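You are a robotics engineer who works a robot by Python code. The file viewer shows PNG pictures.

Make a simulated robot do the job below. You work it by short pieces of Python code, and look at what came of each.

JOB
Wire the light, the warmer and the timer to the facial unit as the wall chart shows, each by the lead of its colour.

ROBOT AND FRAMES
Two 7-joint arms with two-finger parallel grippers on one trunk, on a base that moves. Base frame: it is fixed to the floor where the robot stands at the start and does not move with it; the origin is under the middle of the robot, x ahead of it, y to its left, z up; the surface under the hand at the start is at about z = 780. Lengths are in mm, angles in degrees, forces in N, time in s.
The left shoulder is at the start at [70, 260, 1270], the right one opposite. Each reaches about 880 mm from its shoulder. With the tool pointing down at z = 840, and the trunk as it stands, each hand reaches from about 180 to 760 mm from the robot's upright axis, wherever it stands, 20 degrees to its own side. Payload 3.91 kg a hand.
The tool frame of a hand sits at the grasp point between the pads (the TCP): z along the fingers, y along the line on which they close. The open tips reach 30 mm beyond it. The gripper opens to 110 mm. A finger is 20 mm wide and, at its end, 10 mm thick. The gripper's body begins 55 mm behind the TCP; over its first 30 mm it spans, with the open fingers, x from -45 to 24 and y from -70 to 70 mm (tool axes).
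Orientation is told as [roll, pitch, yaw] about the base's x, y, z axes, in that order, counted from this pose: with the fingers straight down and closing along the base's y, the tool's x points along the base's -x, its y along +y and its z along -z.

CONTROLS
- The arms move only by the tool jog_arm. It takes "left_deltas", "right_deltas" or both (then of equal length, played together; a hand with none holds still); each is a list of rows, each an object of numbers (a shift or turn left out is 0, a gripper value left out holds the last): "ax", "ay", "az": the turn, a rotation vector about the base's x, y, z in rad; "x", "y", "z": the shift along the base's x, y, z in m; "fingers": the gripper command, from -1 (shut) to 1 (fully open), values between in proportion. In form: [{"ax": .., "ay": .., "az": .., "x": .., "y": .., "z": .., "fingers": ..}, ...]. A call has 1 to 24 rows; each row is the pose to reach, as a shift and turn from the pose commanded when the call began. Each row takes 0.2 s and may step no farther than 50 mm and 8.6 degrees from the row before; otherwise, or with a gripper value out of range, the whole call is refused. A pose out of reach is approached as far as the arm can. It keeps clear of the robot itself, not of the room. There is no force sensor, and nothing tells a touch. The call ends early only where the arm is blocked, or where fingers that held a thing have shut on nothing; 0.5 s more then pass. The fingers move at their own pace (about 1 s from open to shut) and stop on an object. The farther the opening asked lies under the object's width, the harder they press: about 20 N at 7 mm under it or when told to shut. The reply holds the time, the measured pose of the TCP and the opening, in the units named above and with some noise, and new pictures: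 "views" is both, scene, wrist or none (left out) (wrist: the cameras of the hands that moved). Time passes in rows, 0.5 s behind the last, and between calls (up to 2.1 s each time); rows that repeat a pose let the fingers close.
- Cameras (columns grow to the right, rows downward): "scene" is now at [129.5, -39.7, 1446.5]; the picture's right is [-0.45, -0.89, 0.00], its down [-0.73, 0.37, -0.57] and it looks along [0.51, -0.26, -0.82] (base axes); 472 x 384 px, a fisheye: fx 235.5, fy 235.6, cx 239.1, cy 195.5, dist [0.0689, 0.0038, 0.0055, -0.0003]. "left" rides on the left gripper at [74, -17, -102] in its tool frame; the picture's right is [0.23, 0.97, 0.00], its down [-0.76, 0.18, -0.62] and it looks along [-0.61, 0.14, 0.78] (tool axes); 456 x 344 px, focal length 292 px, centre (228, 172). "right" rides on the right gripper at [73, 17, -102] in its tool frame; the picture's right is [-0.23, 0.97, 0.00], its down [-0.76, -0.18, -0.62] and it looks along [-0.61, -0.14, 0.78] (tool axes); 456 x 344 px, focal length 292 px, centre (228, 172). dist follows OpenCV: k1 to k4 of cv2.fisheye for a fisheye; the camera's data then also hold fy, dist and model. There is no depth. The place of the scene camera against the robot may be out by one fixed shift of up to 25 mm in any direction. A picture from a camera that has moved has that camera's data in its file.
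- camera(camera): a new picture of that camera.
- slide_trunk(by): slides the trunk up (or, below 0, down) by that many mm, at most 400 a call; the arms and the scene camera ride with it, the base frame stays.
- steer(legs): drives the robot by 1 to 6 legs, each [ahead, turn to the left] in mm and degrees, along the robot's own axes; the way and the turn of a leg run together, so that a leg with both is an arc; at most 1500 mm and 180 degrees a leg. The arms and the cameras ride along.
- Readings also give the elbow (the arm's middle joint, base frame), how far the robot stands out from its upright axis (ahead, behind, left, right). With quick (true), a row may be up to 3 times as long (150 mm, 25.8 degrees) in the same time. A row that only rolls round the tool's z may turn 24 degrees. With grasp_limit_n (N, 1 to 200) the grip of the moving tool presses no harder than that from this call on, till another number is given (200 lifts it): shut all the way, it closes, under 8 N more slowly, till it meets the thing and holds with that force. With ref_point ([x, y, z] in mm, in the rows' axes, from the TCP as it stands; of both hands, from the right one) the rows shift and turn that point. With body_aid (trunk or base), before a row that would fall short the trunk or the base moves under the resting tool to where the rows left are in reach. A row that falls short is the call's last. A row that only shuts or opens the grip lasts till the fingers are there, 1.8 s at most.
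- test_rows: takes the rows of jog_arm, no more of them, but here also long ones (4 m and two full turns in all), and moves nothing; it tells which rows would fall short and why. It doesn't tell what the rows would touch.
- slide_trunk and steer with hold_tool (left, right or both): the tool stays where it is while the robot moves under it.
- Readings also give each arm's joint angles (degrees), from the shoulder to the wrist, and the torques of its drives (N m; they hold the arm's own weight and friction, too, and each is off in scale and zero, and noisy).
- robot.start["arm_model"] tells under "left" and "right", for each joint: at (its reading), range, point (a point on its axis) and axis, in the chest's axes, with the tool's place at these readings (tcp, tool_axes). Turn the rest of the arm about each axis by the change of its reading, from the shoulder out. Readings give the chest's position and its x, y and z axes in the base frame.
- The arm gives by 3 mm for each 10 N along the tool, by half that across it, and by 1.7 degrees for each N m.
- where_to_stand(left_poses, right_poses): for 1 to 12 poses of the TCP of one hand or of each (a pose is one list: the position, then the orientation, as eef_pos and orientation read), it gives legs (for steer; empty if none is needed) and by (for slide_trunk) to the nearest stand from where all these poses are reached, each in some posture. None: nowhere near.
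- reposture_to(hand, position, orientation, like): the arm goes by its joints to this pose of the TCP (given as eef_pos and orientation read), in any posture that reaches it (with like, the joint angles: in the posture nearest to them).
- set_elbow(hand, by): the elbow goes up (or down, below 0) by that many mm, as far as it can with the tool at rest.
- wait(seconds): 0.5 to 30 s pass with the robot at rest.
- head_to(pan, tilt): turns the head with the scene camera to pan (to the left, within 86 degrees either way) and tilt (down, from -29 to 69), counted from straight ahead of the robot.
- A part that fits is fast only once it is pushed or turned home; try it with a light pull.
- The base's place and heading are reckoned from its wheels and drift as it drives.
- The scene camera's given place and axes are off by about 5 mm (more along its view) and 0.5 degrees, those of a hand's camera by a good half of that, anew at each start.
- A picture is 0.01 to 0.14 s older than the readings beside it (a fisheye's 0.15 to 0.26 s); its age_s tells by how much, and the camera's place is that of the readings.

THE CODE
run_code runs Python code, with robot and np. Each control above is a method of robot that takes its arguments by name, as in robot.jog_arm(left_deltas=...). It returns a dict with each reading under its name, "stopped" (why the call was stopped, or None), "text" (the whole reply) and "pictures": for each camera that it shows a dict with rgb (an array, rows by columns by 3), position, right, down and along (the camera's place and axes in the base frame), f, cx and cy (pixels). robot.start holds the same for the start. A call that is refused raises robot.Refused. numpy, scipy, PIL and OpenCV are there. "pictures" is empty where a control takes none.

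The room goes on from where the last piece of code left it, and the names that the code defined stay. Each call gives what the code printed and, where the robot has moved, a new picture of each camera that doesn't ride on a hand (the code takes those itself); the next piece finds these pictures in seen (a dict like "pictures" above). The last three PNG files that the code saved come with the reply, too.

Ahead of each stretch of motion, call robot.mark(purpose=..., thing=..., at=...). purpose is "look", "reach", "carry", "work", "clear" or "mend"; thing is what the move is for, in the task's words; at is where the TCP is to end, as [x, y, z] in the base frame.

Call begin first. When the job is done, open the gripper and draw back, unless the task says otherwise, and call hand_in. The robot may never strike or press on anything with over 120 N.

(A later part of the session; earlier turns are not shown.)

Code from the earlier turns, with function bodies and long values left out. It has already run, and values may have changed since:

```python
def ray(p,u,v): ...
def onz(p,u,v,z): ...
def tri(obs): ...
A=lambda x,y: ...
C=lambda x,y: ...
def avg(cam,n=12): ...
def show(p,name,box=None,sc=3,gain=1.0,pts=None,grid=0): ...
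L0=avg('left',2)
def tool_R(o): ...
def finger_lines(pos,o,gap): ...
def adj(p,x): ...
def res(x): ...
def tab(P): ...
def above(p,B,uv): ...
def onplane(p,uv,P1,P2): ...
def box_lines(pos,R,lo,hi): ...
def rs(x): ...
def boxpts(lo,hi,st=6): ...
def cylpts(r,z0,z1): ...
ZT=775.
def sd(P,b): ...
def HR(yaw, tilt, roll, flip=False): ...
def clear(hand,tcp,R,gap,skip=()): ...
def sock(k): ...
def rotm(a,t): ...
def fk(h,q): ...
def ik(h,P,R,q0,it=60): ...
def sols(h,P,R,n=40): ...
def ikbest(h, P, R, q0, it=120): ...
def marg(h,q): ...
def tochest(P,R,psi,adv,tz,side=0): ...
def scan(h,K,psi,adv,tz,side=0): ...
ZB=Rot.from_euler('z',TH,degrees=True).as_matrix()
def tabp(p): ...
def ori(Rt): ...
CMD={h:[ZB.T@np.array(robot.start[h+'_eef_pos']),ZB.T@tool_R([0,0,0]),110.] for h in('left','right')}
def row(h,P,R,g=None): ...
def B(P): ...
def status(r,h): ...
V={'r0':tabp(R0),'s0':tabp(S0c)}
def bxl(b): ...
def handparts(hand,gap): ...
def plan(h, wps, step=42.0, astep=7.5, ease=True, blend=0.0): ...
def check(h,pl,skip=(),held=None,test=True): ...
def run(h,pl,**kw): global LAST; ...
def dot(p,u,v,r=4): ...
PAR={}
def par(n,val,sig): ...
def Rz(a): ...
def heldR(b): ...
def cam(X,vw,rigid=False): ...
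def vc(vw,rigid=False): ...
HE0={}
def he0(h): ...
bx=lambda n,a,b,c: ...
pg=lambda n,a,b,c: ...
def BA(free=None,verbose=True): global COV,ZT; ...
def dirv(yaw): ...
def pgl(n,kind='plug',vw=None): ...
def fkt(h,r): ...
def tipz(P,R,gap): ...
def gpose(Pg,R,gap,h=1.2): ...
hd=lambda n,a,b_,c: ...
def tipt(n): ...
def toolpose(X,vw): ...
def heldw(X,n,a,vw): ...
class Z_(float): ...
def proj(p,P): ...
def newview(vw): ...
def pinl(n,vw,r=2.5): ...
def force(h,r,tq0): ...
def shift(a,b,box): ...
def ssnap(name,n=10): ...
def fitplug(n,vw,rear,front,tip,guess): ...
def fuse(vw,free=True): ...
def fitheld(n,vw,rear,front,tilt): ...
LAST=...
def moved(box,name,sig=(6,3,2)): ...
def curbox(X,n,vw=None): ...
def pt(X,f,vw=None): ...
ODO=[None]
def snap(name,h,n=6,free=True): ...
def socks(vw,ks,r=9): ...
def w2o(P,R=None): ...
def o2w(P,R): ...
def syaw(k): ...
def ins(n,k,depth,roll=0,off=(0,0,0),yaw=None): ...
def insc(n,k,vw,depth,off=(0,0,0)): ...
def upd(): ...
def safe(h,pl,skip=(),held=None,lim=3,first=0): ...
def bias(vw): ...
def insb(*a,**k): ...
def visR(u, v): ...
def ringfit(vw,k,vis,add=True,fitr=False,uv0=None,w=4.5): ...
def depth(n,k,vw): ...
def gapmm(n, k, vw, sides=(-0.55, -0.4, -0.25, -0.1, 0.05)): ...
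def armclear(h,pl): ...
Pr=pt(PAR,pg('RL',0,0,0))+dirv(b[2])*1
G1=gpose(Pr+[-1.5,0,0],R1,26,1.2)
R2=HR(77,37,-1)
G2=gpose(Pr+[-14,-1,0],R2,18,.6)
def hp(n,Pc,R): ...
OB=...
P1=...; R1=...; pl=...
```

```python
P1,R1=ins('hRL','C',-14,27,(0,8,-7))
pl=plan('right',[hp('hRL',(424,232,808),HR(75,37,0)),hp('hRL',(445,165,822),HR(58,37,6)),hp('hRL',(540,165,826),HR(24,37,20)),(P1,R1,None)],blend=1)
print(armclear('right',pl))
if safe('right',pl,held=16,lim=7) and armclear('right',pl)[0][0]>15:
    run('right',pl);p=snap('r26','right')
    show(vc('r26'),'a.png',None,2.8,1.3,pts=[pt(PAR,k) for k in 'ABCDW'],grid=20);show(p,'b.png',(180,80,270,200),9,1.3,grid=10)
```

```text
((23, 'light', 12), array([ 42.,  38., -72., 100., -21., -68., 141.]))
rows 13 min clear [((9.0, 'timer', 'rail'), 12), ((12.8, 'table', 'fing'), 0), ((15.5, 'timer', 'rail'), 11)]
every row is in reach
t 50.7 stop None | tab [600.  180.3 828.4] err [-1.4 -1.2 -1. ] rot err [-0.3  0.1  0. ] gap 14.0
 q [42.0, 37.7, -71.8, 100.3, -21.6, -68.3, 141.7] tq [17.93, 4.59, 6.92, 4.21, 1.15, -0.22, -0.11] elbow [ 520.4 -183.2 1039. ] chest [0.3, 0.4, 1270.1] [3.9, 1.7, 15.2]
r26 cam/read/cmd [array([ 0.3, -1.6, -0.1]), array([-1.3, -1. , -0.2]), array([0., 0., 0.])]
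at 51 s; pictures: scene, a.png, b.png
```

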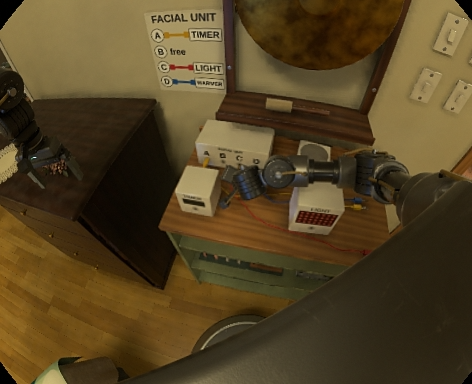

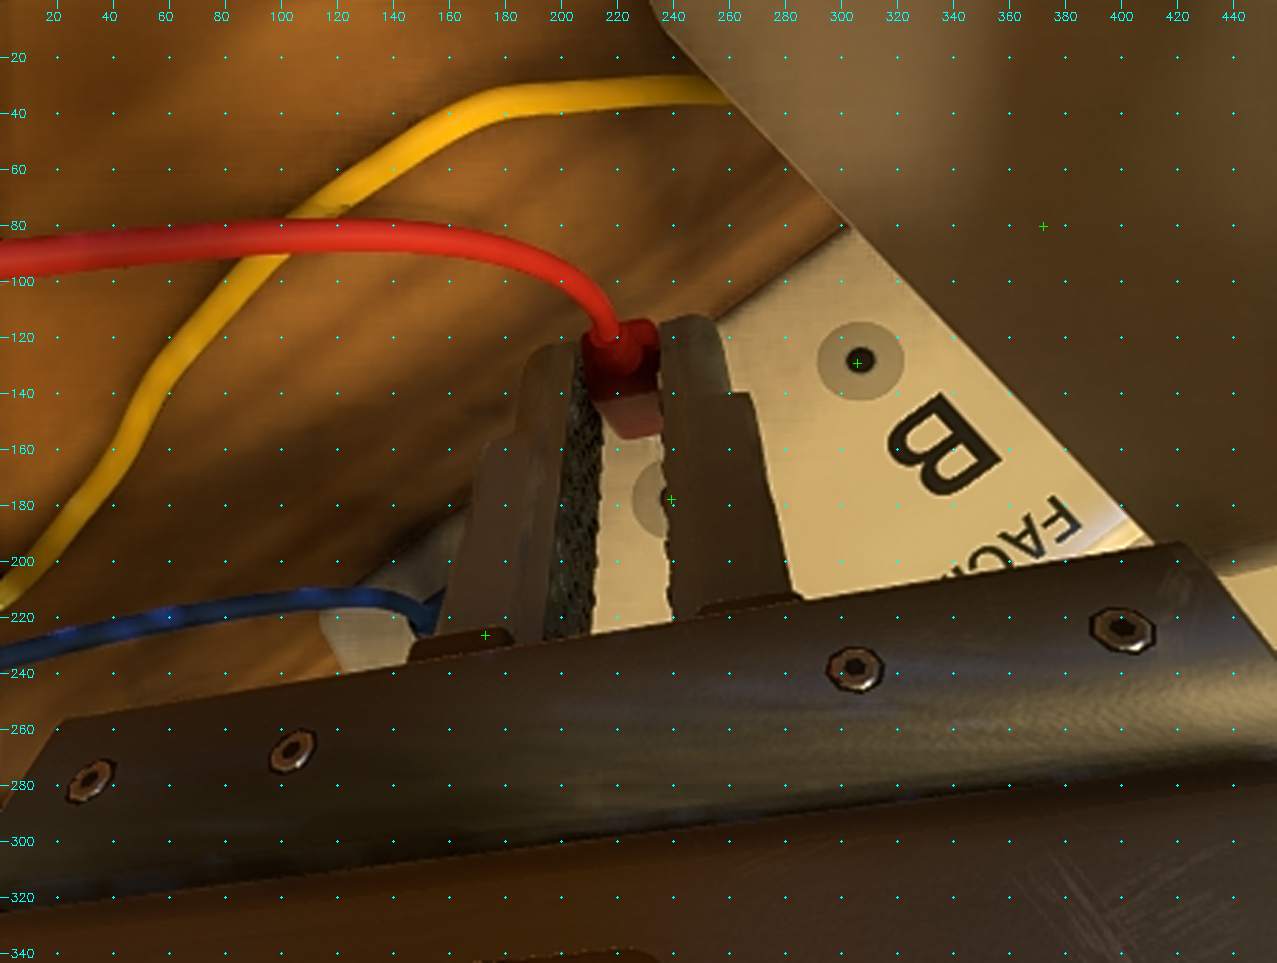

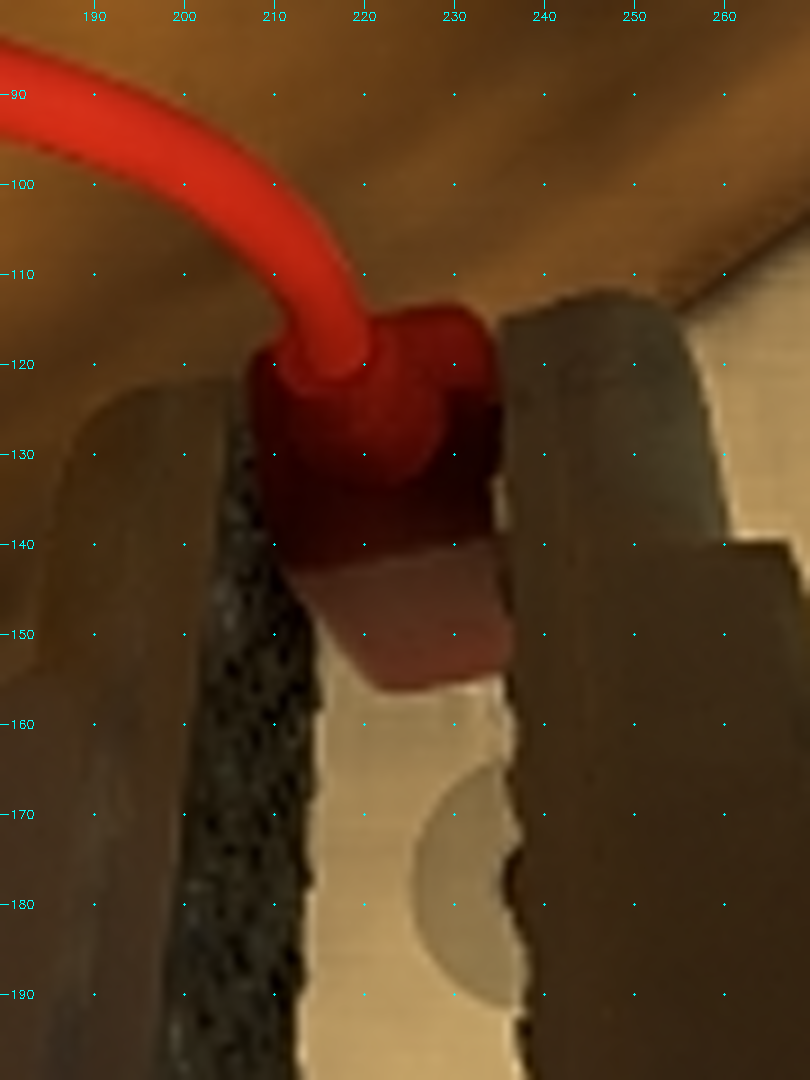

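```python
ringfit('r26','B',visR);ringfit('r26','C',lambda u,v:u<234);BA(verbose=['hRL']);print(heldw(PAR,'hRL',2,'r26')-pt(PAR,'C'))
TQ0=np.array(LAST['right_joint torques']);off=(0,0,0)
robot.mark(purpose='work',thing='plug of the red lead into socket C',at=B(insc('hRL','C','r26',31)[0]))
pl=[insc('hRL','C','r26',-9,(0,1.5,-1.5))]+[insc('hRL','C','r26',d,off) for d in(-5,-2,1,5,10)]
print(armclear('right',pl))
if safe('right',pl,held=16,skip=('unit',)):
    run('right',pl);F=force('right',LAST,TQ0);print(F);p=snap('r27','right',free=False)
    ringfit('r27','B',visR);BA(['n_r27']);e=heldw(PAR,'hRL',2,'r27')-pt(PAR,'C');print(e);sh=shift('r26','r27',(210,112,232,158));print(sh)
    show(vc('r27'),'a.png',(130,70,380,230),5,1.3,pts=[pt(PAR,k) for k in 'ABCD'],grid=10)
    pl=[insc('hRL','C','r26',d,off) for d in(18,25,30,34,37)]
    if F[0]<4 and e[0]>7 and abs(sh[2])<1.5 and safe('right',pl[:3],held=16,skip=('unit',),lim=2):
        run('right',pl);print(force('right',LAST,TQ0));p=snap('r28','right',free=False)
        show(vc('r28'),'b.png',(130,70,380,230),5,1.5,pts=[pt(PAR,k) for k in 'ABCD'],grid=10)
        ringfit('r28','B',visR);BA(['n_r28']);print(heldw(PAR,'hRL',2,'r28')-pt(PAR,'C'),gapmm('hRL','C','r28'))
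```

```text
r26 B n 72 shift [ 1.1 -0.8] r 11.03 rms 0.1
r26 C n 27 shift [ 0.7 -0.6] r 11.03 rms 0.09
hRL [-0.79, 0.23, 28.91, 36.62, 0.22, -0.13] +- [1.3 0.3 1.7 0.3 0.4 1. ]
rms {'r1': 0.6, 'r2': 0.5, 's0': 0.4, 's1': 0.5, 'r0': 0.6, 'r3': 0.6, 'r4': 0.6, 'r5': 0.3, 'r6': 0.2, 'r7': 0.3, 'r15': 0.6, 'r16': 0.6, 'r11': 0.2, 'r12': 0.4, 'r17': 0.1, 'r18': 0.3, 'r19': 0.3, 'r20': 0.5, 'r21': 0.2, 'r22': 0.3, 'r23': 0.1, 'r24': 0.6, 'r25': 0.6, 'r26': 0.2}
[-14.6   6.5  -7.4]
((27, 'light', 0), array([ 43.,  39., -69.,  99., -24., -65., 142.]))
rows 6 min clear [((13.8, 'timer', 'rail'), 0), ((15.4, 'timer', 'rail'), 1), ((15.5, 'timer', 'rail'), 2)]
every row is in reach
t 52.5 stop None | tab [625.3 174.  837.5] err [-0.7 -0.9  0.7] rot err [-0.5  0.1 -0.1] gap 13.9
 q [41.9, 38.9, -67.6, 98.9, -25.4, -65.7, 141.5] tq [19.02, 4.86, 7.61, 3.64, 1.39, -0.04, -0.17] elbow [ 523.1 -191.7 1043. ] chest [-0.2, 0.2, 1270.1] [3.9, 1.7, 15.2]
[ 2.8  2.7 -1.6]
r27 cam/read/cmd [array([0. , 0.5, 0.2]), array([0., 0., 0.])]
r27 B n 72 shift [ 1.  -0.8] r 11.03 rms 0.1
rms {'r1': 0.6, 'r2': 0.5, 's0': 0.4, 's1': 0.5, 'r0': 0.6, 'r3': 0.6, 'r4': 0.6, 'r5': 0.3, 'r6': 0.2, 'r7': 0.3, 'r15': 0.6, 'r16': 0.6, 'r11': 0.2, 'r12': 0.4, 'r17': 0.1, 'r18': 0.3, 'r19': 0.3, 'r20': 0.5, 'r21': 0.2, 'r22': 0.3, 'r23': 0.1, 'r24': 0.6, 'r25': 0.6, 'r26': 0.2, 'r27': 0.3}
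[ 9.6 -0.1  1.2]
[0.88, 0.25, 1.6]
at 52 s; pictures: scene, a.png
```

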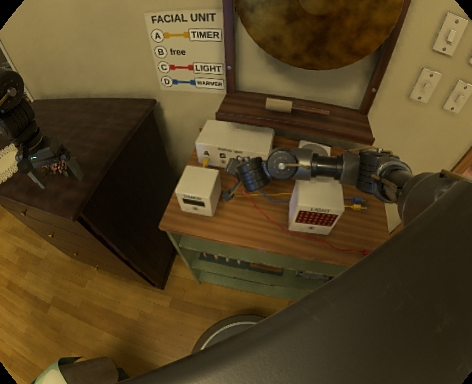

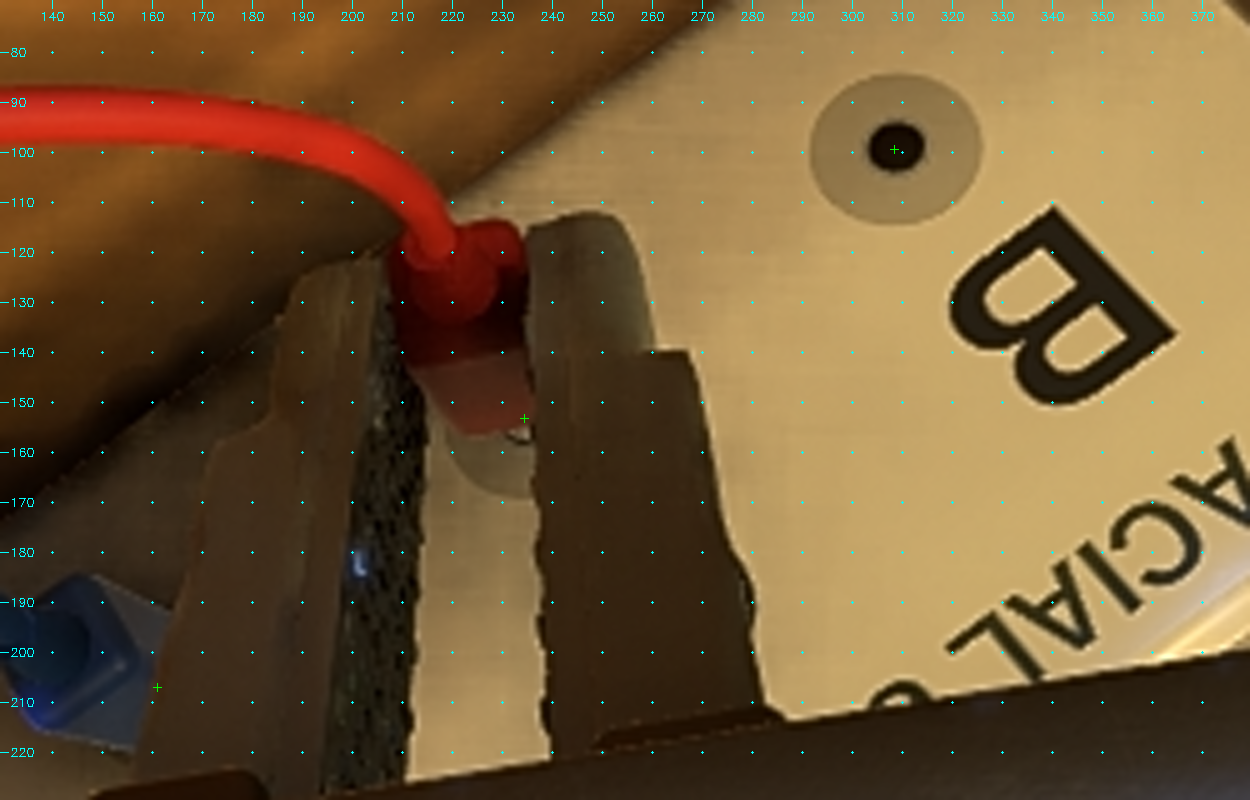

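```python
off=(0,0,-.5)
pl=[insc('hRL','C','r26',d,off) for d in(18,25,30,34,37.5)]
if safe('right',pl[:3],held=16,skip=('unit',),lim=2):
    run('right',pl);print(force('right',LAST,TQ0));p=snap('r28','right',free=False)
    show(vc('r28'),'b.png',(130,70,380,230),5,1.5,pts=[pt(PAR,k) for k in 'ABCD'],grid=10)
    ringfit('r28','B',visR);BA(['n_r28']);print(heldw(PAR,'hRL',2,'r28')-pt(PAR,'C'),gapmm('hRL','C','r28'))
```

```text
rows 3 min clear [((16.9, 'timer', 'rail'), 0), ((20.4, 'timer', 'rail'), 1), ((22.4, 'table', 'fing'), 2)]
every row is in reach
t 53.9 stop None | tab [643.8 173.5 835.8] err [-9.7 -0.8 -0.5] rot err [-0.5  0.9  0.7] gap 14.1
 q [43.4, 39.3, -67.1, 95.5, -27.8, -61.2, 142.2] tq [26.12, 9.56, 12.05, -0.63, 2.83, -1.58, -0.09] elbow [ 527.7 -188.6 1050.7] chest [-3.4, 0.3, 1270.5] [3.8, 1.7, 15.2]
[17.5  5.5 -2.1]
r28 cam/read/cmd [array([-0.6,  0.8,  1.2]), array([0., 0., 0.])]
r28 B n 72 shift [-0.5 -0.4] r 11.03 rms 0.11
rms {'r1': 0.6, 'r2': 0.5, 's0': 0.4, 's1': 0.5, 'r0': 0.6, 'r3': 0.6, 'r4': 0.6, 'r5': 0.3, 'r6': 0.2, 'r7': 0.3, 'r15': 0.6, 'r16': 0.6, 'r11': 0.2, 'r12': 0.4, 'r17': 0.1, 'r18': 0.3, 'r19': 0.3, 'r20': 0.5, 'r21': 0.2, 'r22': 0.3, 'r23': 0.1, 'r24': 0.6, 'r25': 0.6, 'r26': 0.2, 'r27': 0.3, 'r28': 0.1}
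[27.3  0.9 -0.5] ([0.9, 5.5], 4.05)
at 54 s; pictures: scene, b.png
```

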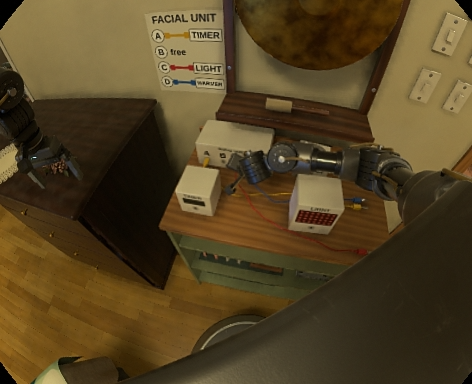

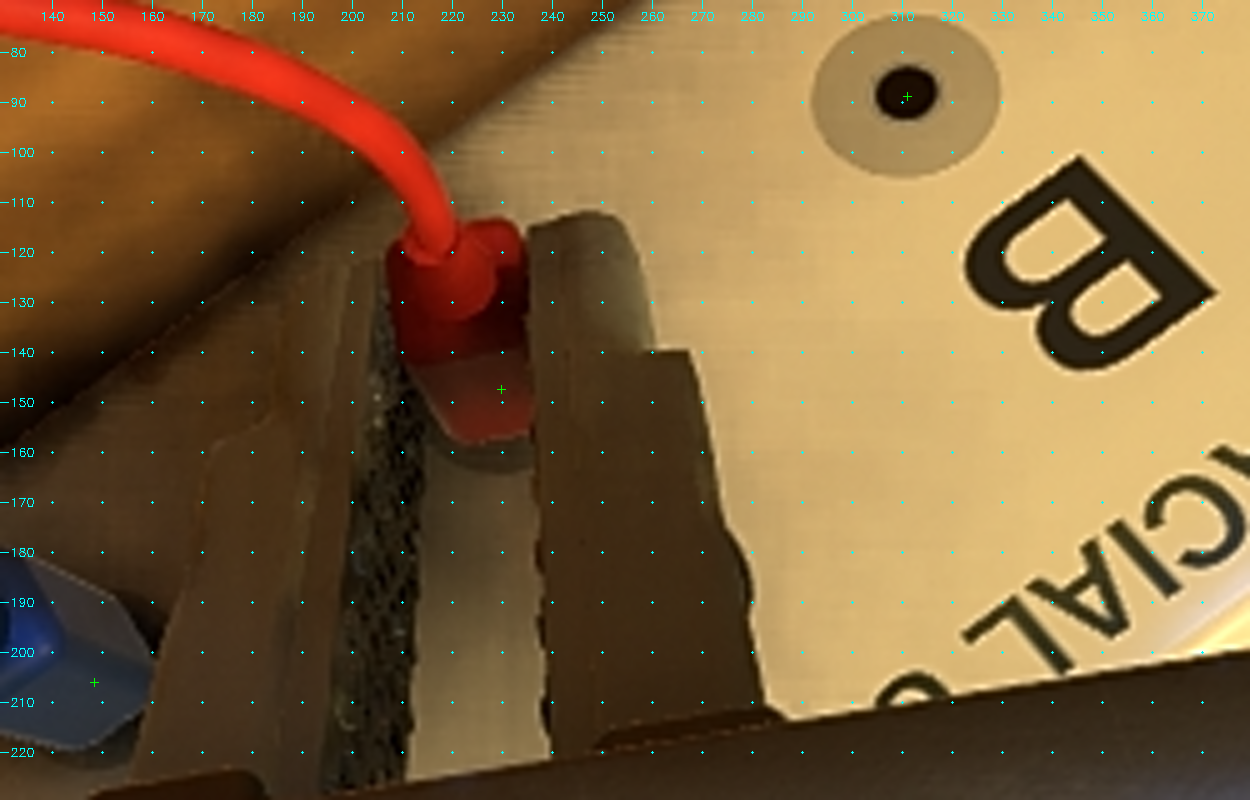

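```python
run('right',[insc('hRL','C','r26',40,(0,-.6,-.5))]);print(force('right',LAST,TQ0));p=snap('r29','right',free=False)
sh=shift('r28','r29',(288,70,375,150));print('B',sh,'plug',shift('r28','r29',(212,116,232,150)),gapmm('hRL','C','r29'))
e=(ZB.T@np.array(LAST['right_eef_pos'])-CMD['right'][0])[0];neutral=40+e+.3;print(neutral)
if abs(sh[2])<.7:
    run('right',[insc('hRL','C','r26',d,(0,-.6,-.5)) for d in(neutral+2,neutral-3.8)]);print(force('right',LAST,TQ0));p=snap('r30','right',free=False)
    print('B',shift('r29','r30',(288,70,375,150)),'plug',shift('r29','r30',(212,116,232,150)),gapmm('hRL','C','r30'))
c=ssnap('s5');show(c,'c.png',(280,160,410,280),8,1.3,grid=10)
```

```text
t 54.5 stop None | tab [646.  173.2 836.1] err [-10.   -0.4  -0.2] rot err [-0.5  1.   0.9] gap 14.0
 q [43.5, 39.3, -66.9, 95.1, -28.0, -60.7, 142.1] tq [26.82, 11.04, 12.45, -1.9, 3.37, -1.92, -0.18] elbow [ 528.9 -189.  1053.7] chest [-3.4, 0.5, 1270.5] [3.9, 1.7, 15.2]
[22.   6.9 -3.5]
r29 cam/read/cmd [array([-0.4,  0.9,  0.1]), array([0., 0., 0.])]
B [1.0, 0.25, -0.1] plug [0.99, -0.25, -0.1] ([0.75, 5.25], 3.95)
30.275049553012582
t 55.4 stop None | tab [645.6 172.9 837.4] err [ 3.1 -1.   1.1] rot err [-0.2  0.  -0.1] gap 13.9
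 q [43.4, 39.4, -68.3, 96.1, -24.8, -62.6, 141.0] tq [17.39, 2.88, 6.49, 4.51, 1.04, 0.28, -0.06] elbow [ 525.9 -184.1 1053.1] chest [0.9, 0.5, 1270.2] [4.2, 1.8, 15.2]
[-0.5  2.2 -1.9]
r30 cam/read/cmd [array([-1.2,  2.5, -1.3]), array([0., 0., 0.])]
B [0.99, 0.25, -1.0] plug [0.98, 0.0, -0.2] ([0.95, 5.55], 4.35)
at 55 s; pictures: scene, c.png
```

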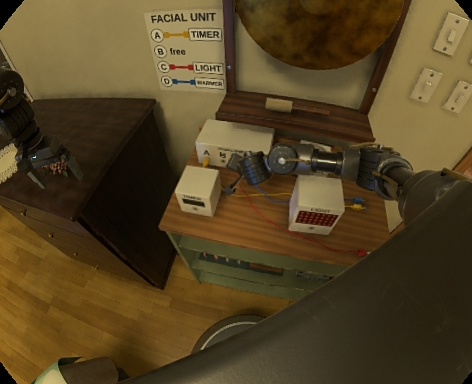

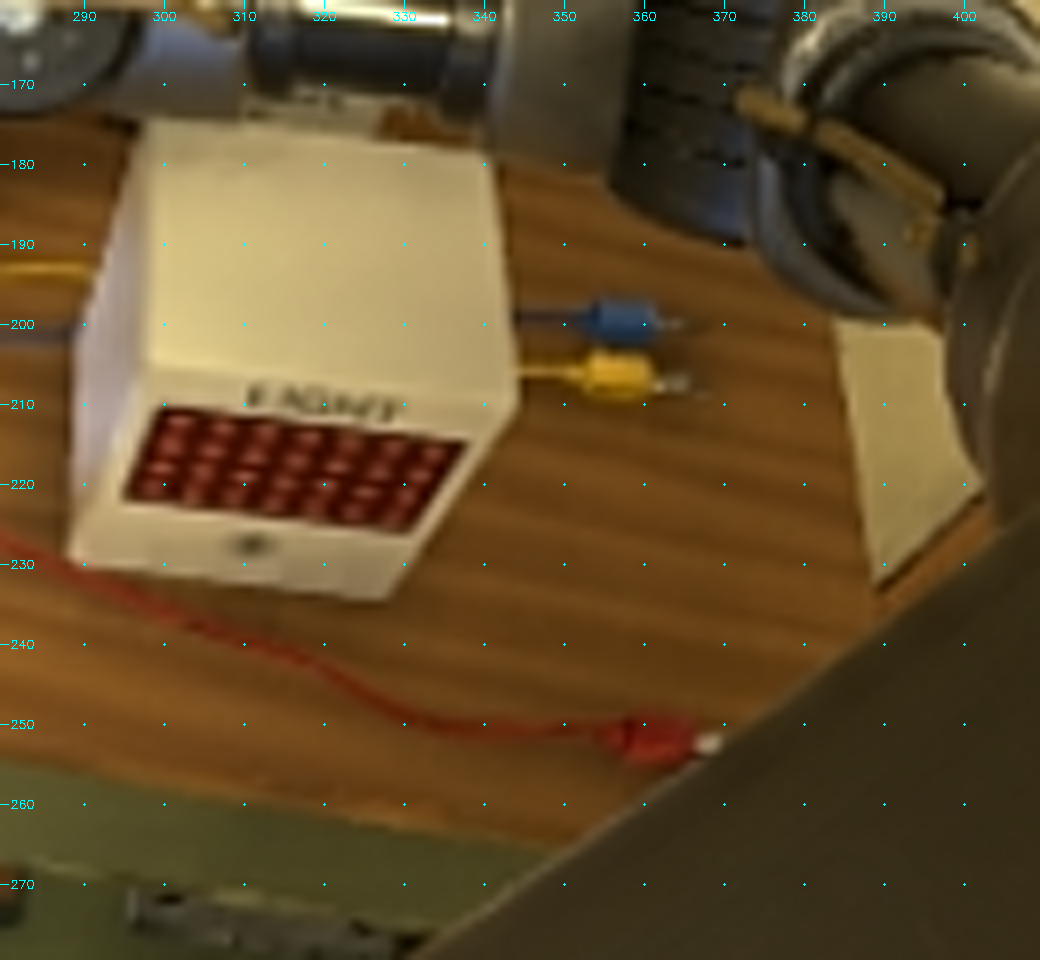

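```python
run('right',[insc('hRL','C','r26',neutral-6.6,(0,-1,-.2))]);print(force('right',LAST,TQ0));p=snap('r31','right',free=False)
print('B',shift('r30','r31',(288,70,375,150)),'plug',shift('r30','r31',(212,116,232,150)),gapmm('hRL','C','r31'))
for n,uv in dict(RR=(361.5,251.5),BR=(357.5,199.5),YR=(356.7,206.3),L=(311,227.5)).items():print(n,onz(c,*uv,ZT+(7 if n!='L' else 35)))
print(pt(PAR,'L'))
KL=[('RR',(437,-258,788),(-90,30,0)),('Lpre',(410,-95,816),(3,30,-30)),('Lpre45',(410,-95,816),(3,30,-45)),('L',(465,-83,816),(3,30,-30)),('BR',(630,-258,788),(-85,15,0)),('YR',(601,-250,788),(-95,12,0)),('W',(675,-69,816),(-4.5,15,-45)),('Tpre',(410,265,816),(0,12,0)),('Tpre-20',(410,265,816),(0,12,-20)),('Tpre20',(410,265,816),(0,12,20))]
for psi in(-24,-27,-30,-33):scan('left',KL,psi,0,1270)
```

```text
t 56.0 stop None | tab [645.5 172.9 837.5] err [ 5.8 -0.7  0.9] rot err [-0.3 -0.  -0.2] gap 14.0
 q [43.3, 39.4, -68.4, 96.4, -24.5, -63.1, 140.9] tq [15.63, 2.64, 5.59, 6.28, 0.65, 0.42, -0.04] elbow [ 527.9 -188.3 1053.6] chest [1.5, -1.1, 1270.4] [4.0, 1.7, 15.2]
[-6.3 -1.   1.1]
r31 cam/read/cmd [array([-1.9,  0.4, -3.3]), array([0., 0., 0.])]
B [0.99, 0.0, -0.3] plug [0.99, 0.0, -0.0] ([0.6, 5.1], 4.2)
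RR [ 436.4 -258.2  787.8]
BR [ 633.8 -255.8  787.8]
YR [ 603.8 -250.4  787.8]
L [474.9 -83.7 815.8]
[474.3 -82.2 816. ]
left -24 0 1270 RR:33(j2) Lpre:21(j4) Lpre45:22(j4) L:24(j4) BR:9(j3) YR:11(j2) W:38(j7) Tpre:6(j7) Tpre-20:13(j4) Tpre20:--
left -27 0 1270 RR:36(j2) Lpre:19(j4) Lpre45:20(j4) L:22(j4) BR:17(j2) YR:19(j2) W:37(j7) Tpre:6(j4) Tpre-20:12(j4) Tpre20:--
left -30 0 1270 RR:40(j2) Lpre:12(j7) Lpre45:19(j4) L:20(j4) BR:25(j2) YR:26(j2) W:36(j7) Tpre:5(j4) Tpre-20:12(j4) Tpre20:5(j4)
left -33 0 1270 RR:43(j3) Lpre:-- Lpre45:-- L:13(j3) BR:31(j2) YR:31(j5) W:36(j7) Tpre:5(j4) Tpre-20:12(j4) Tpre20:4(j4)
at 56 s; pictures: scene
```

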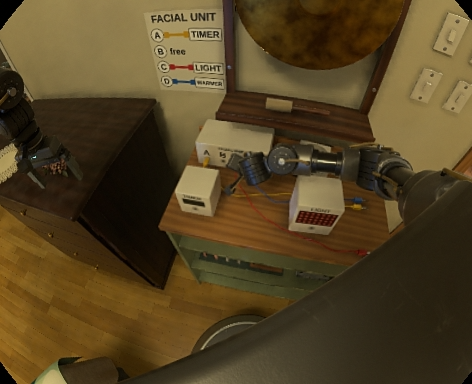

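```python
Pn,Rn,_=insc('hRL','C','r26',neutral+.5,(0,-.8,-.2))
def rob(P,psi=39):return Rz(psi)@np.array(P,float)
pl0=[(Pn,Rn,0.),(Pn,Rn,26.)]
sv=CMD['right'];CMD['right']=[Pn,Rn,26.]
Pv=np.array([590,135,915.]);Rv=HR(8,26,18)
pl1=plan('right',[(Pn-Rn[:,2]*18+[0,-4,10],Rn,None),(Pv,Rv,None)],blend=.7)
CMD['right']=[Pv,Rv,26.]
Rp=HR(62,35,10);pl2=plan('right',[(np.array([560,40,1030.]),HR(30,28,14),None),(rob((430,-260,1090)),Rp,None)],blend=1);CMD['right']=sv
a=armclear('right',pl1+pl2);print(a,fk('right',a[1])[2][3],fk('right',a[1])[2][4])
if safe('right',pl0+pl1+pl2,skip=('unit',),first=2,lim=8):
    robot.mark(purpose='clear',thing='plug of the red lead in socket C',at=B(pl2[-1][0]))
    run('right',pl0+pl1);moved('unit','mv_u3',(2,1,.7));p=snap('r32','right');show(vc('r32'),'a.png',None,2.8,1.3,pts=[pt(PAR,k) for k in 'ABCDW'],grid=20)
print(ZB.T@np.array(LAST['left_eef_pos']),CMD['left'][0],LAST['left_orientation'])
```

```text
((42, 'light', 0), array([ 75.,  62., -64., 143., -83., -21., 165.])) [ 268.6 -581.1  -39.2] [ 337.8 -364.5   17. ]
rows 16 min clear [((28.8, 'timer', 'rail'), 2), ((48.0, 'timer', 'rail'), 3), ((54.5, 'timer', 'fing'), 4)]
right hand would fall short: row 9, 10, 11, 12, 13, 14, 15, 16 (row 9: the arm would meet the robot's body; short by 9.0 mm and 1.0 degrees; another posture of the arm reaches the last pose; with body_aid the robot looks for a place from which the rows are in reach)
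[ 348.9  593.3 1048.1] [ 348.8  594.8 1050.4] [0.1, 0.3, 0.2]
at 56 s; pictures: scene
```

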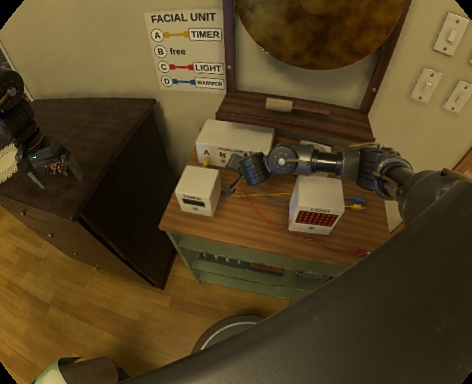

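```python
sv=CMD['right'];CMD['right']=[Pn,Rn,26.]
Pv=np.array([592,135,905.]);Rv=HR(15,24,18)
pl1=plan('right',[(Pn-Rn[:,2]*18+[0,-4,10],Rn,None),(Pv,Rv,None)],blend=.7)
CMD['right']=[Pv,Rv,26.]
Rp=HR(70,18,5);pl2=plan('right',[(rob((560,-230,1060)),Rp,None)],blend=1);CMD['right']=sv
a=armclear('right',pl1+pl2);print(a,fk('right',a[1])[2][3],fk('right',a[1])[2][4],pl2[-1][0])
if safe('right',pl0+pl1+pl2,skip=('unit',),first=2,lim=8):
    robot.mark(purpose='clear',thing='plug of the red lead in socket C',at=B(pl2[-1][0]))
    run('right',pl0+pl1);moved('unit','mv_u3',(2,1,.7));p=snap('r32','right');show(vc('r32'),'a.png',None,2.8,1.3,pts=[pt(PAR,k) for k in 'ABCDW'],grid=20)
PSI2=-29
Rl=HR(-90,30,0);Pl=np.array([436,-258,788.])-Rl[:,2]*(28+280);print(Pl,Rz(-PSI2)@Pl)
Z=Rz(39-PSI2);pll=plan('left',[(rob((520,130,1060)),Z@Rl,30)])
print(len(pll),pll[-1][0],armclear('left',pll));safe('left',pll)
```

```text
((41, 'light', 0), array([ 88.,  41., -77., 105., -84.,  -4., 123.])) [ 375.2 -485.6   -3.7] [ 502.7 -295.1   44.2] [ 579.9  173.7 1060. ]
rows 17 min clear [((28.9, 'timer', 'rail'), 2), ((44.7, 'timer', 'rail'), 3), ((54.7, 'timer', 'fing'), 4)]
every row is in reach
t 58.2 stop None | tab [592.7 135.7 905.1] err [0.7 0.7 0.1] rot err [-0.1 -0.4  0.2] gap 26.1
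 q [50.3, 43.1, -56.0, 109.4, -77.6, -45.3, 162.9] tq [18.23, 4.5, 6.96, 3.01, 0.68, -0.2, -0.05] elbow [ 554.7 -194.5 1095.1] chest [1.5, 0.3, 1270.0] [3.9, 1.7, 15.2]
r32 cam/read/cmd [array([-0.8,  2.3,  1. ]), array([0.4, 0.6, 0.1]), array([0., 0., 0.])]
[ 436.  -104.  1054.7] [ 431.8  120.4 1054.7]
9 [ 322.3  428.3 1060. ] ((450, 'timer', 0), array([ 96.,  38., -95., 117., -59.,  -5., 108.]))
rows 9 min clear [((211.0, 'timer', 'fing'), 8), ((212.3, 'timer', 'fing'), 7), ((215.6, 'timer', 'fing'), 6)]
every row is in reach
at 58 s; pictures: scene, a.png
```

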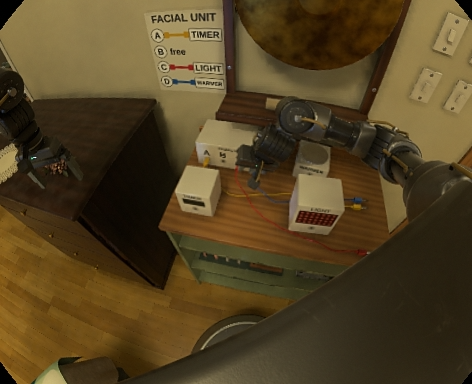

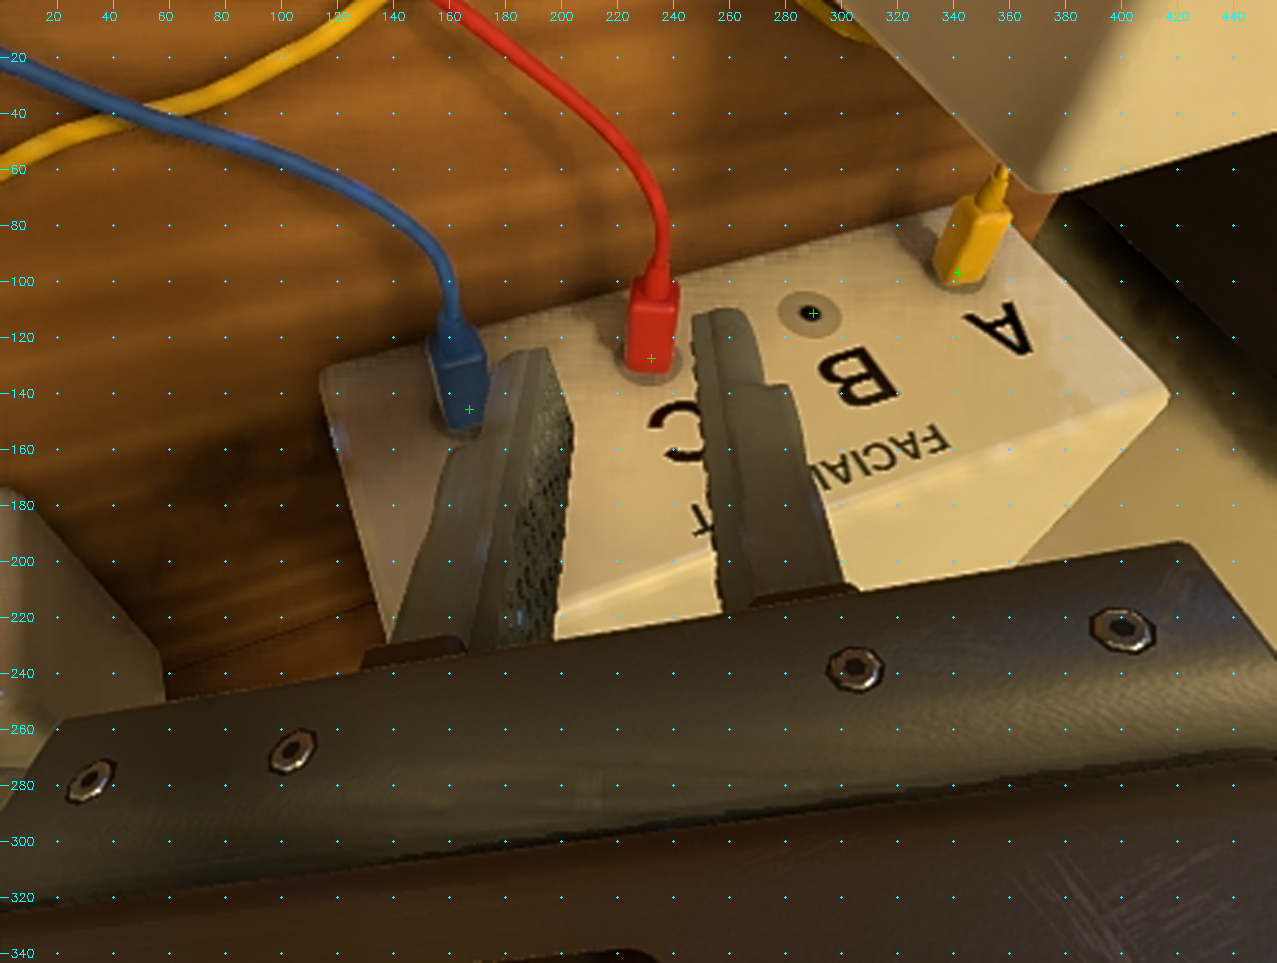

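```python
ringfit('r32','B',lambda u,v:True)
def run2(pr,pl_,**kw):
    global LAST
    n=max(len(pr),len(pl_));pr=pr+[pr[-1]]*(n-len(pr));pl_=pl_+[pl_[-1]]*(n-len(pl_));assert n<=24
    mk=lambda h,ch:[row(h,P,R,g if any(abs(x[2]-CMD[h][2])>.01 for x in ch) else None) for P,R,g in ch]
    t=robot.test_rows(right_deltas=mk('right',pr),left_deltas=mk('left',pl_))['text']
    if 'every row' not in t:print(t);return False
    LAST=robot.jog_arm(right_deltas=mk('right',pr),left_deltas=mk('left',pl_),**kw);CMD['right']=list(pr[-1]);CMD['left']=list(pl_[-1])
    status(LAST,'right');status(LAST,'left');return LAST['stopped'] is None
pll=plan('left',[(rob((490,110,1060)),Z@Rl,30)])
robot.mark(purpose='reach',thing='other plug of the red lead',at=B((436,-244,812)))
if safe('left',pll) and run2(pl2,pll):
    robot.mark(purpose='look',thing='room to the right, before turning the base',at=B(CMD['left'][0]))
    LAST=robot.head_to(pan=-86,tilt=25);show(LAST['pictures']['scene'],'a.png',None,2.2,1.3,grid=20);print(LAST['stands out'])
```

```text
r32 B n 72 shift [-1.4  0.4] r 11.03 rms 0.1
rows 9 min clear [((209.1, 'timer', 'fing'), 8), ((209.6, 'timer', 'fing'), 7), ((210.6, 'timer', 'fing'), 6)]
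every row is in reach
t 60.5 stop None | tab [ 579.9  175.3 1061.3] err [-0.   1.7  1.3] rot err [ 0.2 -0.1  0.1] gap 26.1
 q [94.4, 41.4, -87.5, 105.6, -76.4, -1.5, 124.2] tq [20.44, -0.16, 8.22, -0.69, 0.61, -0.21, -0.04] elbow [ 598.5 -142.7 1295.5] chest [1.4, 0.5, 1269.9] [3.9, 1.7, 15.2]
t 60.5 stop None | tab [ 311.7  392.6 1060.1] err [ 0.2 -1.2  0.1] rot err [-0.1  0.5  0.2] gap 29.5
 q [102.9, 34.7, -103.8, 123.0, -52.3, -7.9, 116.3] tq [26.52, -2.23, 9.89, -0.77, 1.4, -0.17, -0.04] elbow [  19.4  596.  1336.4] chest [1.4, 0.5, 1269.9] [3.9, 1.7, 15.2]
[596.0, 284.0, 523.0, 555.0]
at 62 s; pictures: scene, a.png
```

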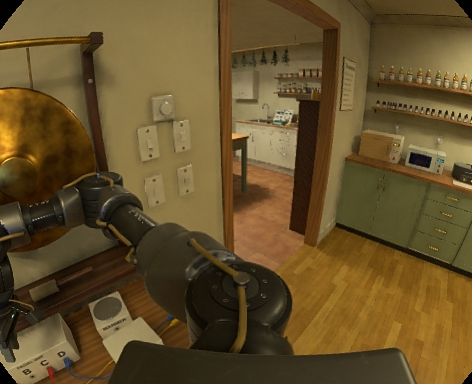

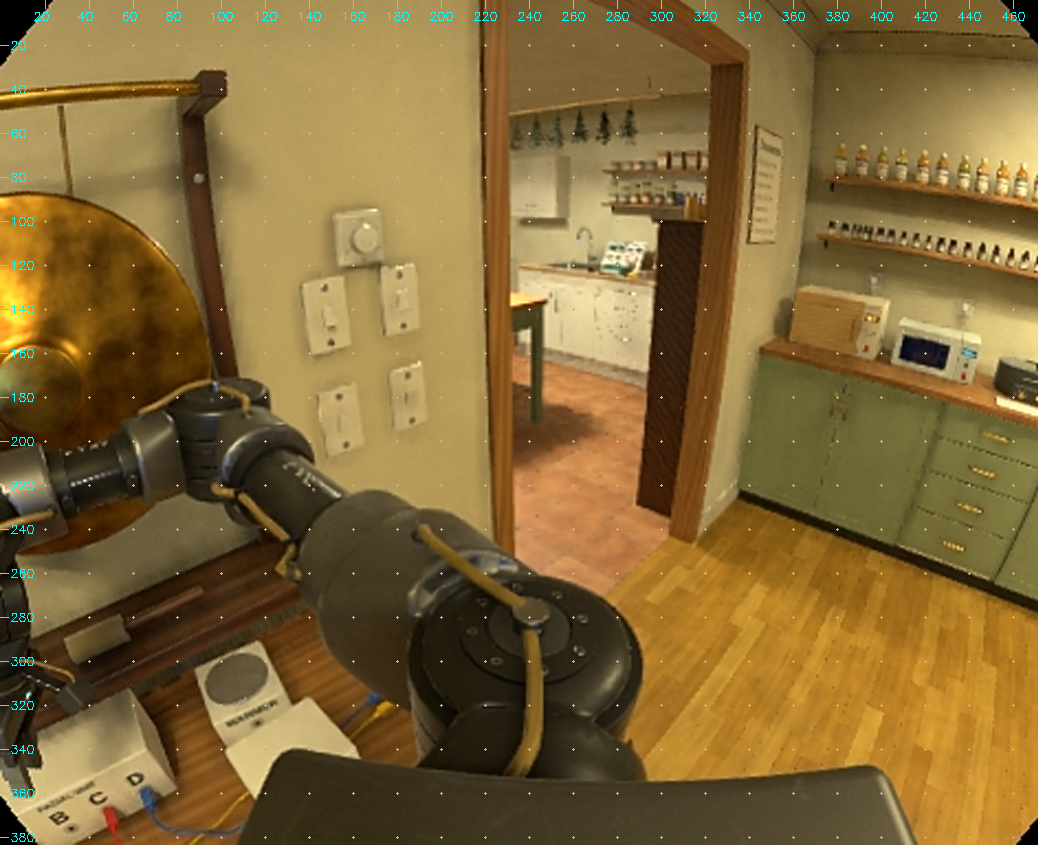

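```python
robot.mark(purpose='reach',thing='other plug of the red lead',at=B((436,-244,812)))
LAST=robot.head_to(pan=24,tilt=55)
LAST=robot.steer(legs=[[0,-68]]);print(LAST['text'])
def recmd(h):CMD[h]=[ZB.T@np.array(LAST[h+'_eef_pos']),ZB.T@tool_R(LAST[h+'_orientation']),CMD[h][2]]
recmd('left');recmd('right');status(LAST,'left');status(LAST,'right')
par('odo2',[0,0,0],[5,5,1.5]);ODO[0]='odo2'
p=snap('l1','left',free=False)
par('RR2',[436.4,-258.2,-92],[20,20,20]);par('BR2',[633.8,-255.8,-85],[20,20,20]);par('YR2',[603.8,-250.4,-85],[20,20,20])
show(vc('l1'),'a.png',None,2.8,1.3,pts=pgl('RR2')+pgl('BR2')+pgl('YR2'),grid=20)
c=ssnap('s6');show(c,'b.png',(80,100,380,290),4.2,1.3,pts=[pt(PAR,k) for k in 'BTLW'],grid=10)
p=snap('r33','right',free=False);show(vc('r33'),'c.png',None,2,1.3,pts=[pt(PAR,k) for k in 'LW'],grid=20)
```

```text
t: 67.9
left_eef_pos: [383.9, -323.2, 1060.0]
left_orientation: [-0.2, -29.7, -113.4]
left_finger_gap: 29.5
left_joint angles: [102.7, 34.9, -103.7, 123.1, -52.3, -7.9, 115.9]
left_joint torques: [25.55, -2.48, 9.91, -0.3, 1.38, -0.27, -0.03]
left_elbow: [596.8, -34.3, 1334.9]
right_eef_pos: [159.4, -584.4, 1060.3]
right_orientation: [5.2, -18.2, -23.1]
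right_finger_gap: 26.1
right_joint angles: [94.3, 41.3, -87.4, 105.4, -76.5, -1.5, 124.2]
right_joint torques: [21.49, -0.83, 8.01, -0.58, 0.56, -0.12, -0.06]
right_elbow: [-159.8, -592.2, 1297.1]
trunk travel left (down, up): [-780.0, 160.0]
robot x, y, heading: [-0.8, -2.6, -52.5]
stands out: [597.0, 284.0, 524.0, 554.0]
chest position: [1.9, 0.3, 1269.9]
chest axes: [[0.6078, -0.7941, -0.0002], [0.7941, 0.6078, -0.0005], [0.0005, 0.0001, 1.0]]
head pan, tilt: [24.0, 54.9]
t 67.9 stop None | tab [ 482.2 -139.1 1060. ] err [0. 0. 0.] rot err [0. 0. 0.] gap 29.5
 q [102.7, 34.9, -103.7, 123.1, -52.3, -7.9, 115.9] tq [25.55, -2.48, 9.91, -0.3, 1.38, -0.27, -0.03] elbow [ 559.2  211.4 1334.9] chest [1.9, 0.3, 1269.9] [-0.8, -2.6, -52.5]
t 67.9 stop None | tab [ 383.3 -469.  1060.3] err [0. 0. 0.] rot err [0. 0. 0.] gap 26.1
 q [94.3, 41.3, -87.4, 105.4, -76.5, -1.5, 124.2] tq [21.49, -0.83, 8.01, -0.58, 0.56, -0.12, -0.06] elbow [  94.9 -606.  1297.1] chest [1.9, 0.3, 1269.9] [-0.8, -2.6, -52.5]
l1 cam/read/cmd [array([ 0., -0.,  0.]), array([0., 0., 0.])]
r33 cam/read/cmd [array([-0.1,  0.9,  1.6]), array([0., 0., 0.])]
at 68 s; pictures: scene, a.png, b.png, c.png
```

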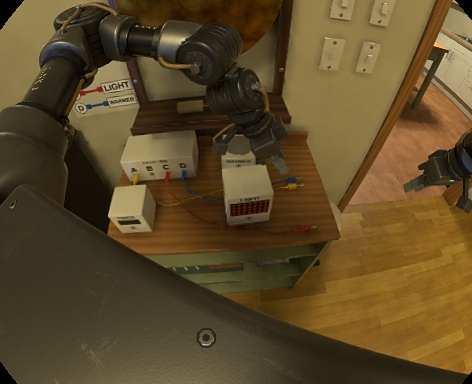

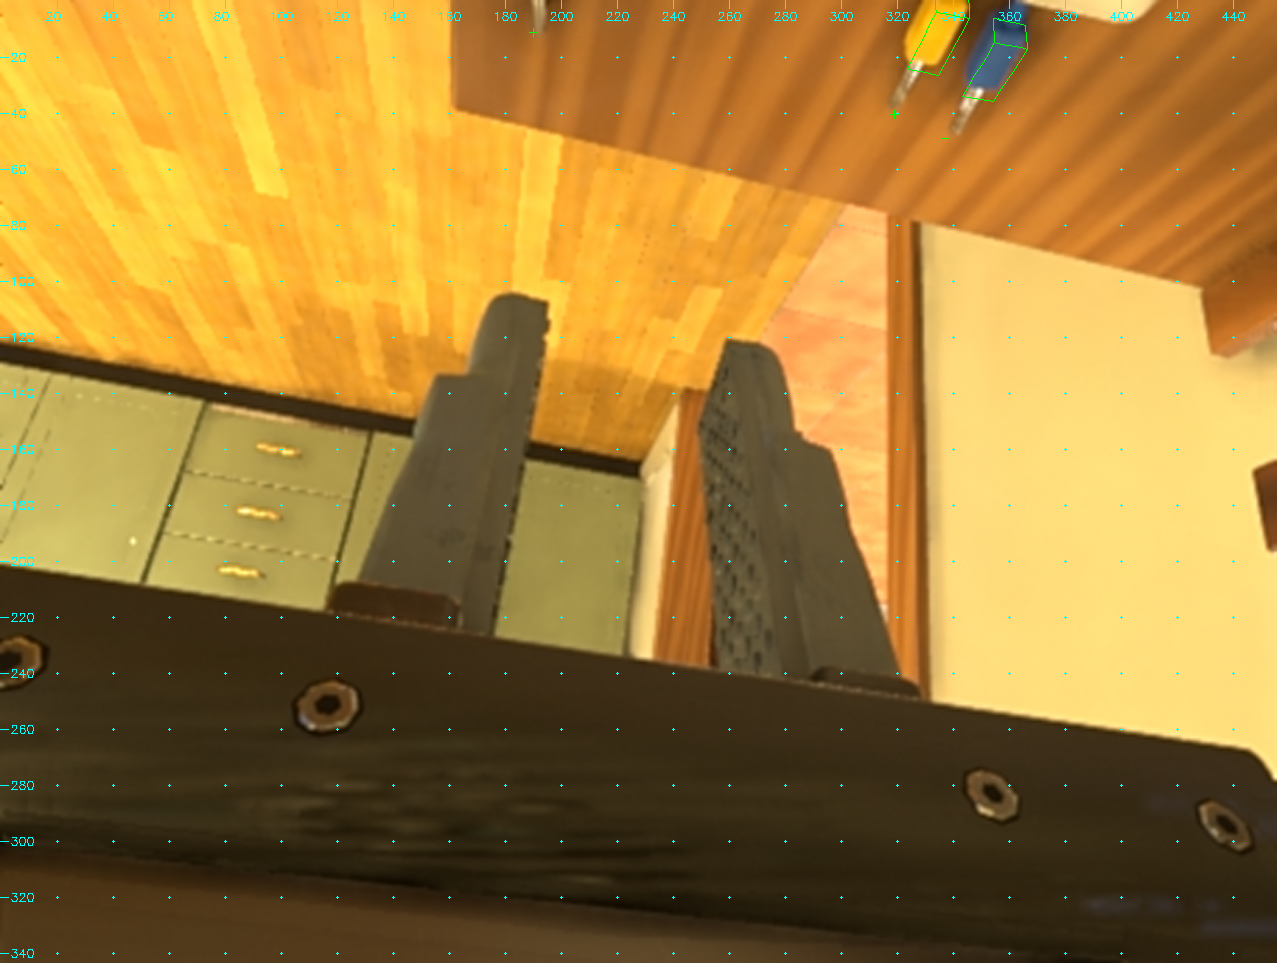

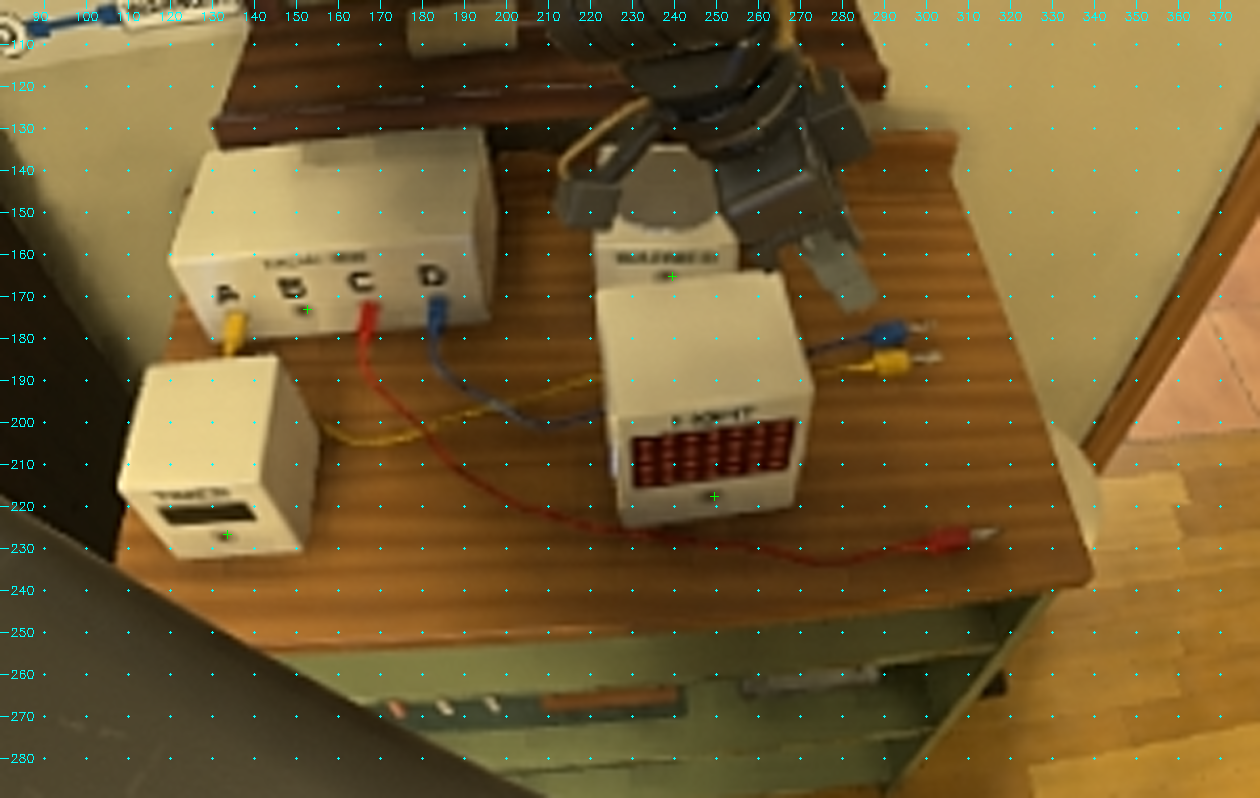

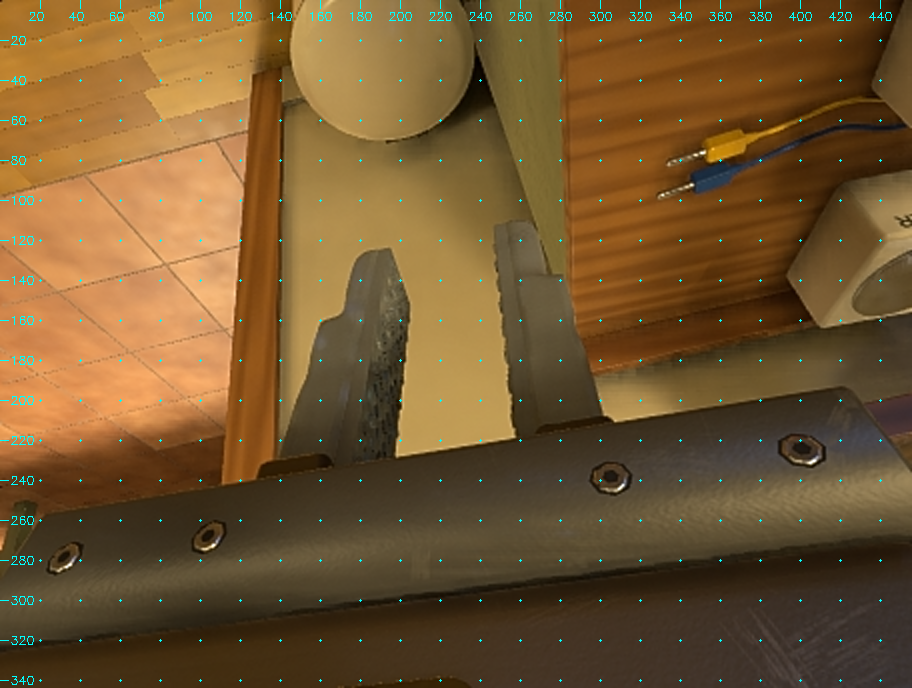

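```python
V['l0']=tabp(L0);V['l0'].update(hand='left',tcp=ZB.T@np.array([560.6,401.5,1050.4]),R=ZB.T@tool_R([0,-.1,0]),gap=110.1)
print(he0('left'),HE0['right'][0])
show(V['l0'],'a.png',(80,70,380,190),4.5,1.8,grid=10)
show(V['l1'],'b.png',(160,0,380,170),6,1.1,grid=10)
show(V['r33'],'c.png',(320,30,456,170),8,1.6,grid=10)
for vw,L in(('r33',[(32,278),(104,268),(305,238.5),(400.5,224.5)]),('l1',[(116.5,251.5),(353.5,283),(437,294)])):
    print([dot(V[vw],*uv,6) for uv in L])
```

```text
(array([[  73.9,  -18.1, -100.9],
       [  74.9,  -18.9, -101.9]]), array([0.1, 0.1])) [  72.2   17.3 -102.4]
[(32.37, 276.64), (103.08, 266.5), (304.7, 236.1), (400.33, 223.57)]
[(116.63, 251.19), (355.37, 281.65), (437.26, 294.49)]
at 68 s; pictures: a.png, b.png, c.png
```

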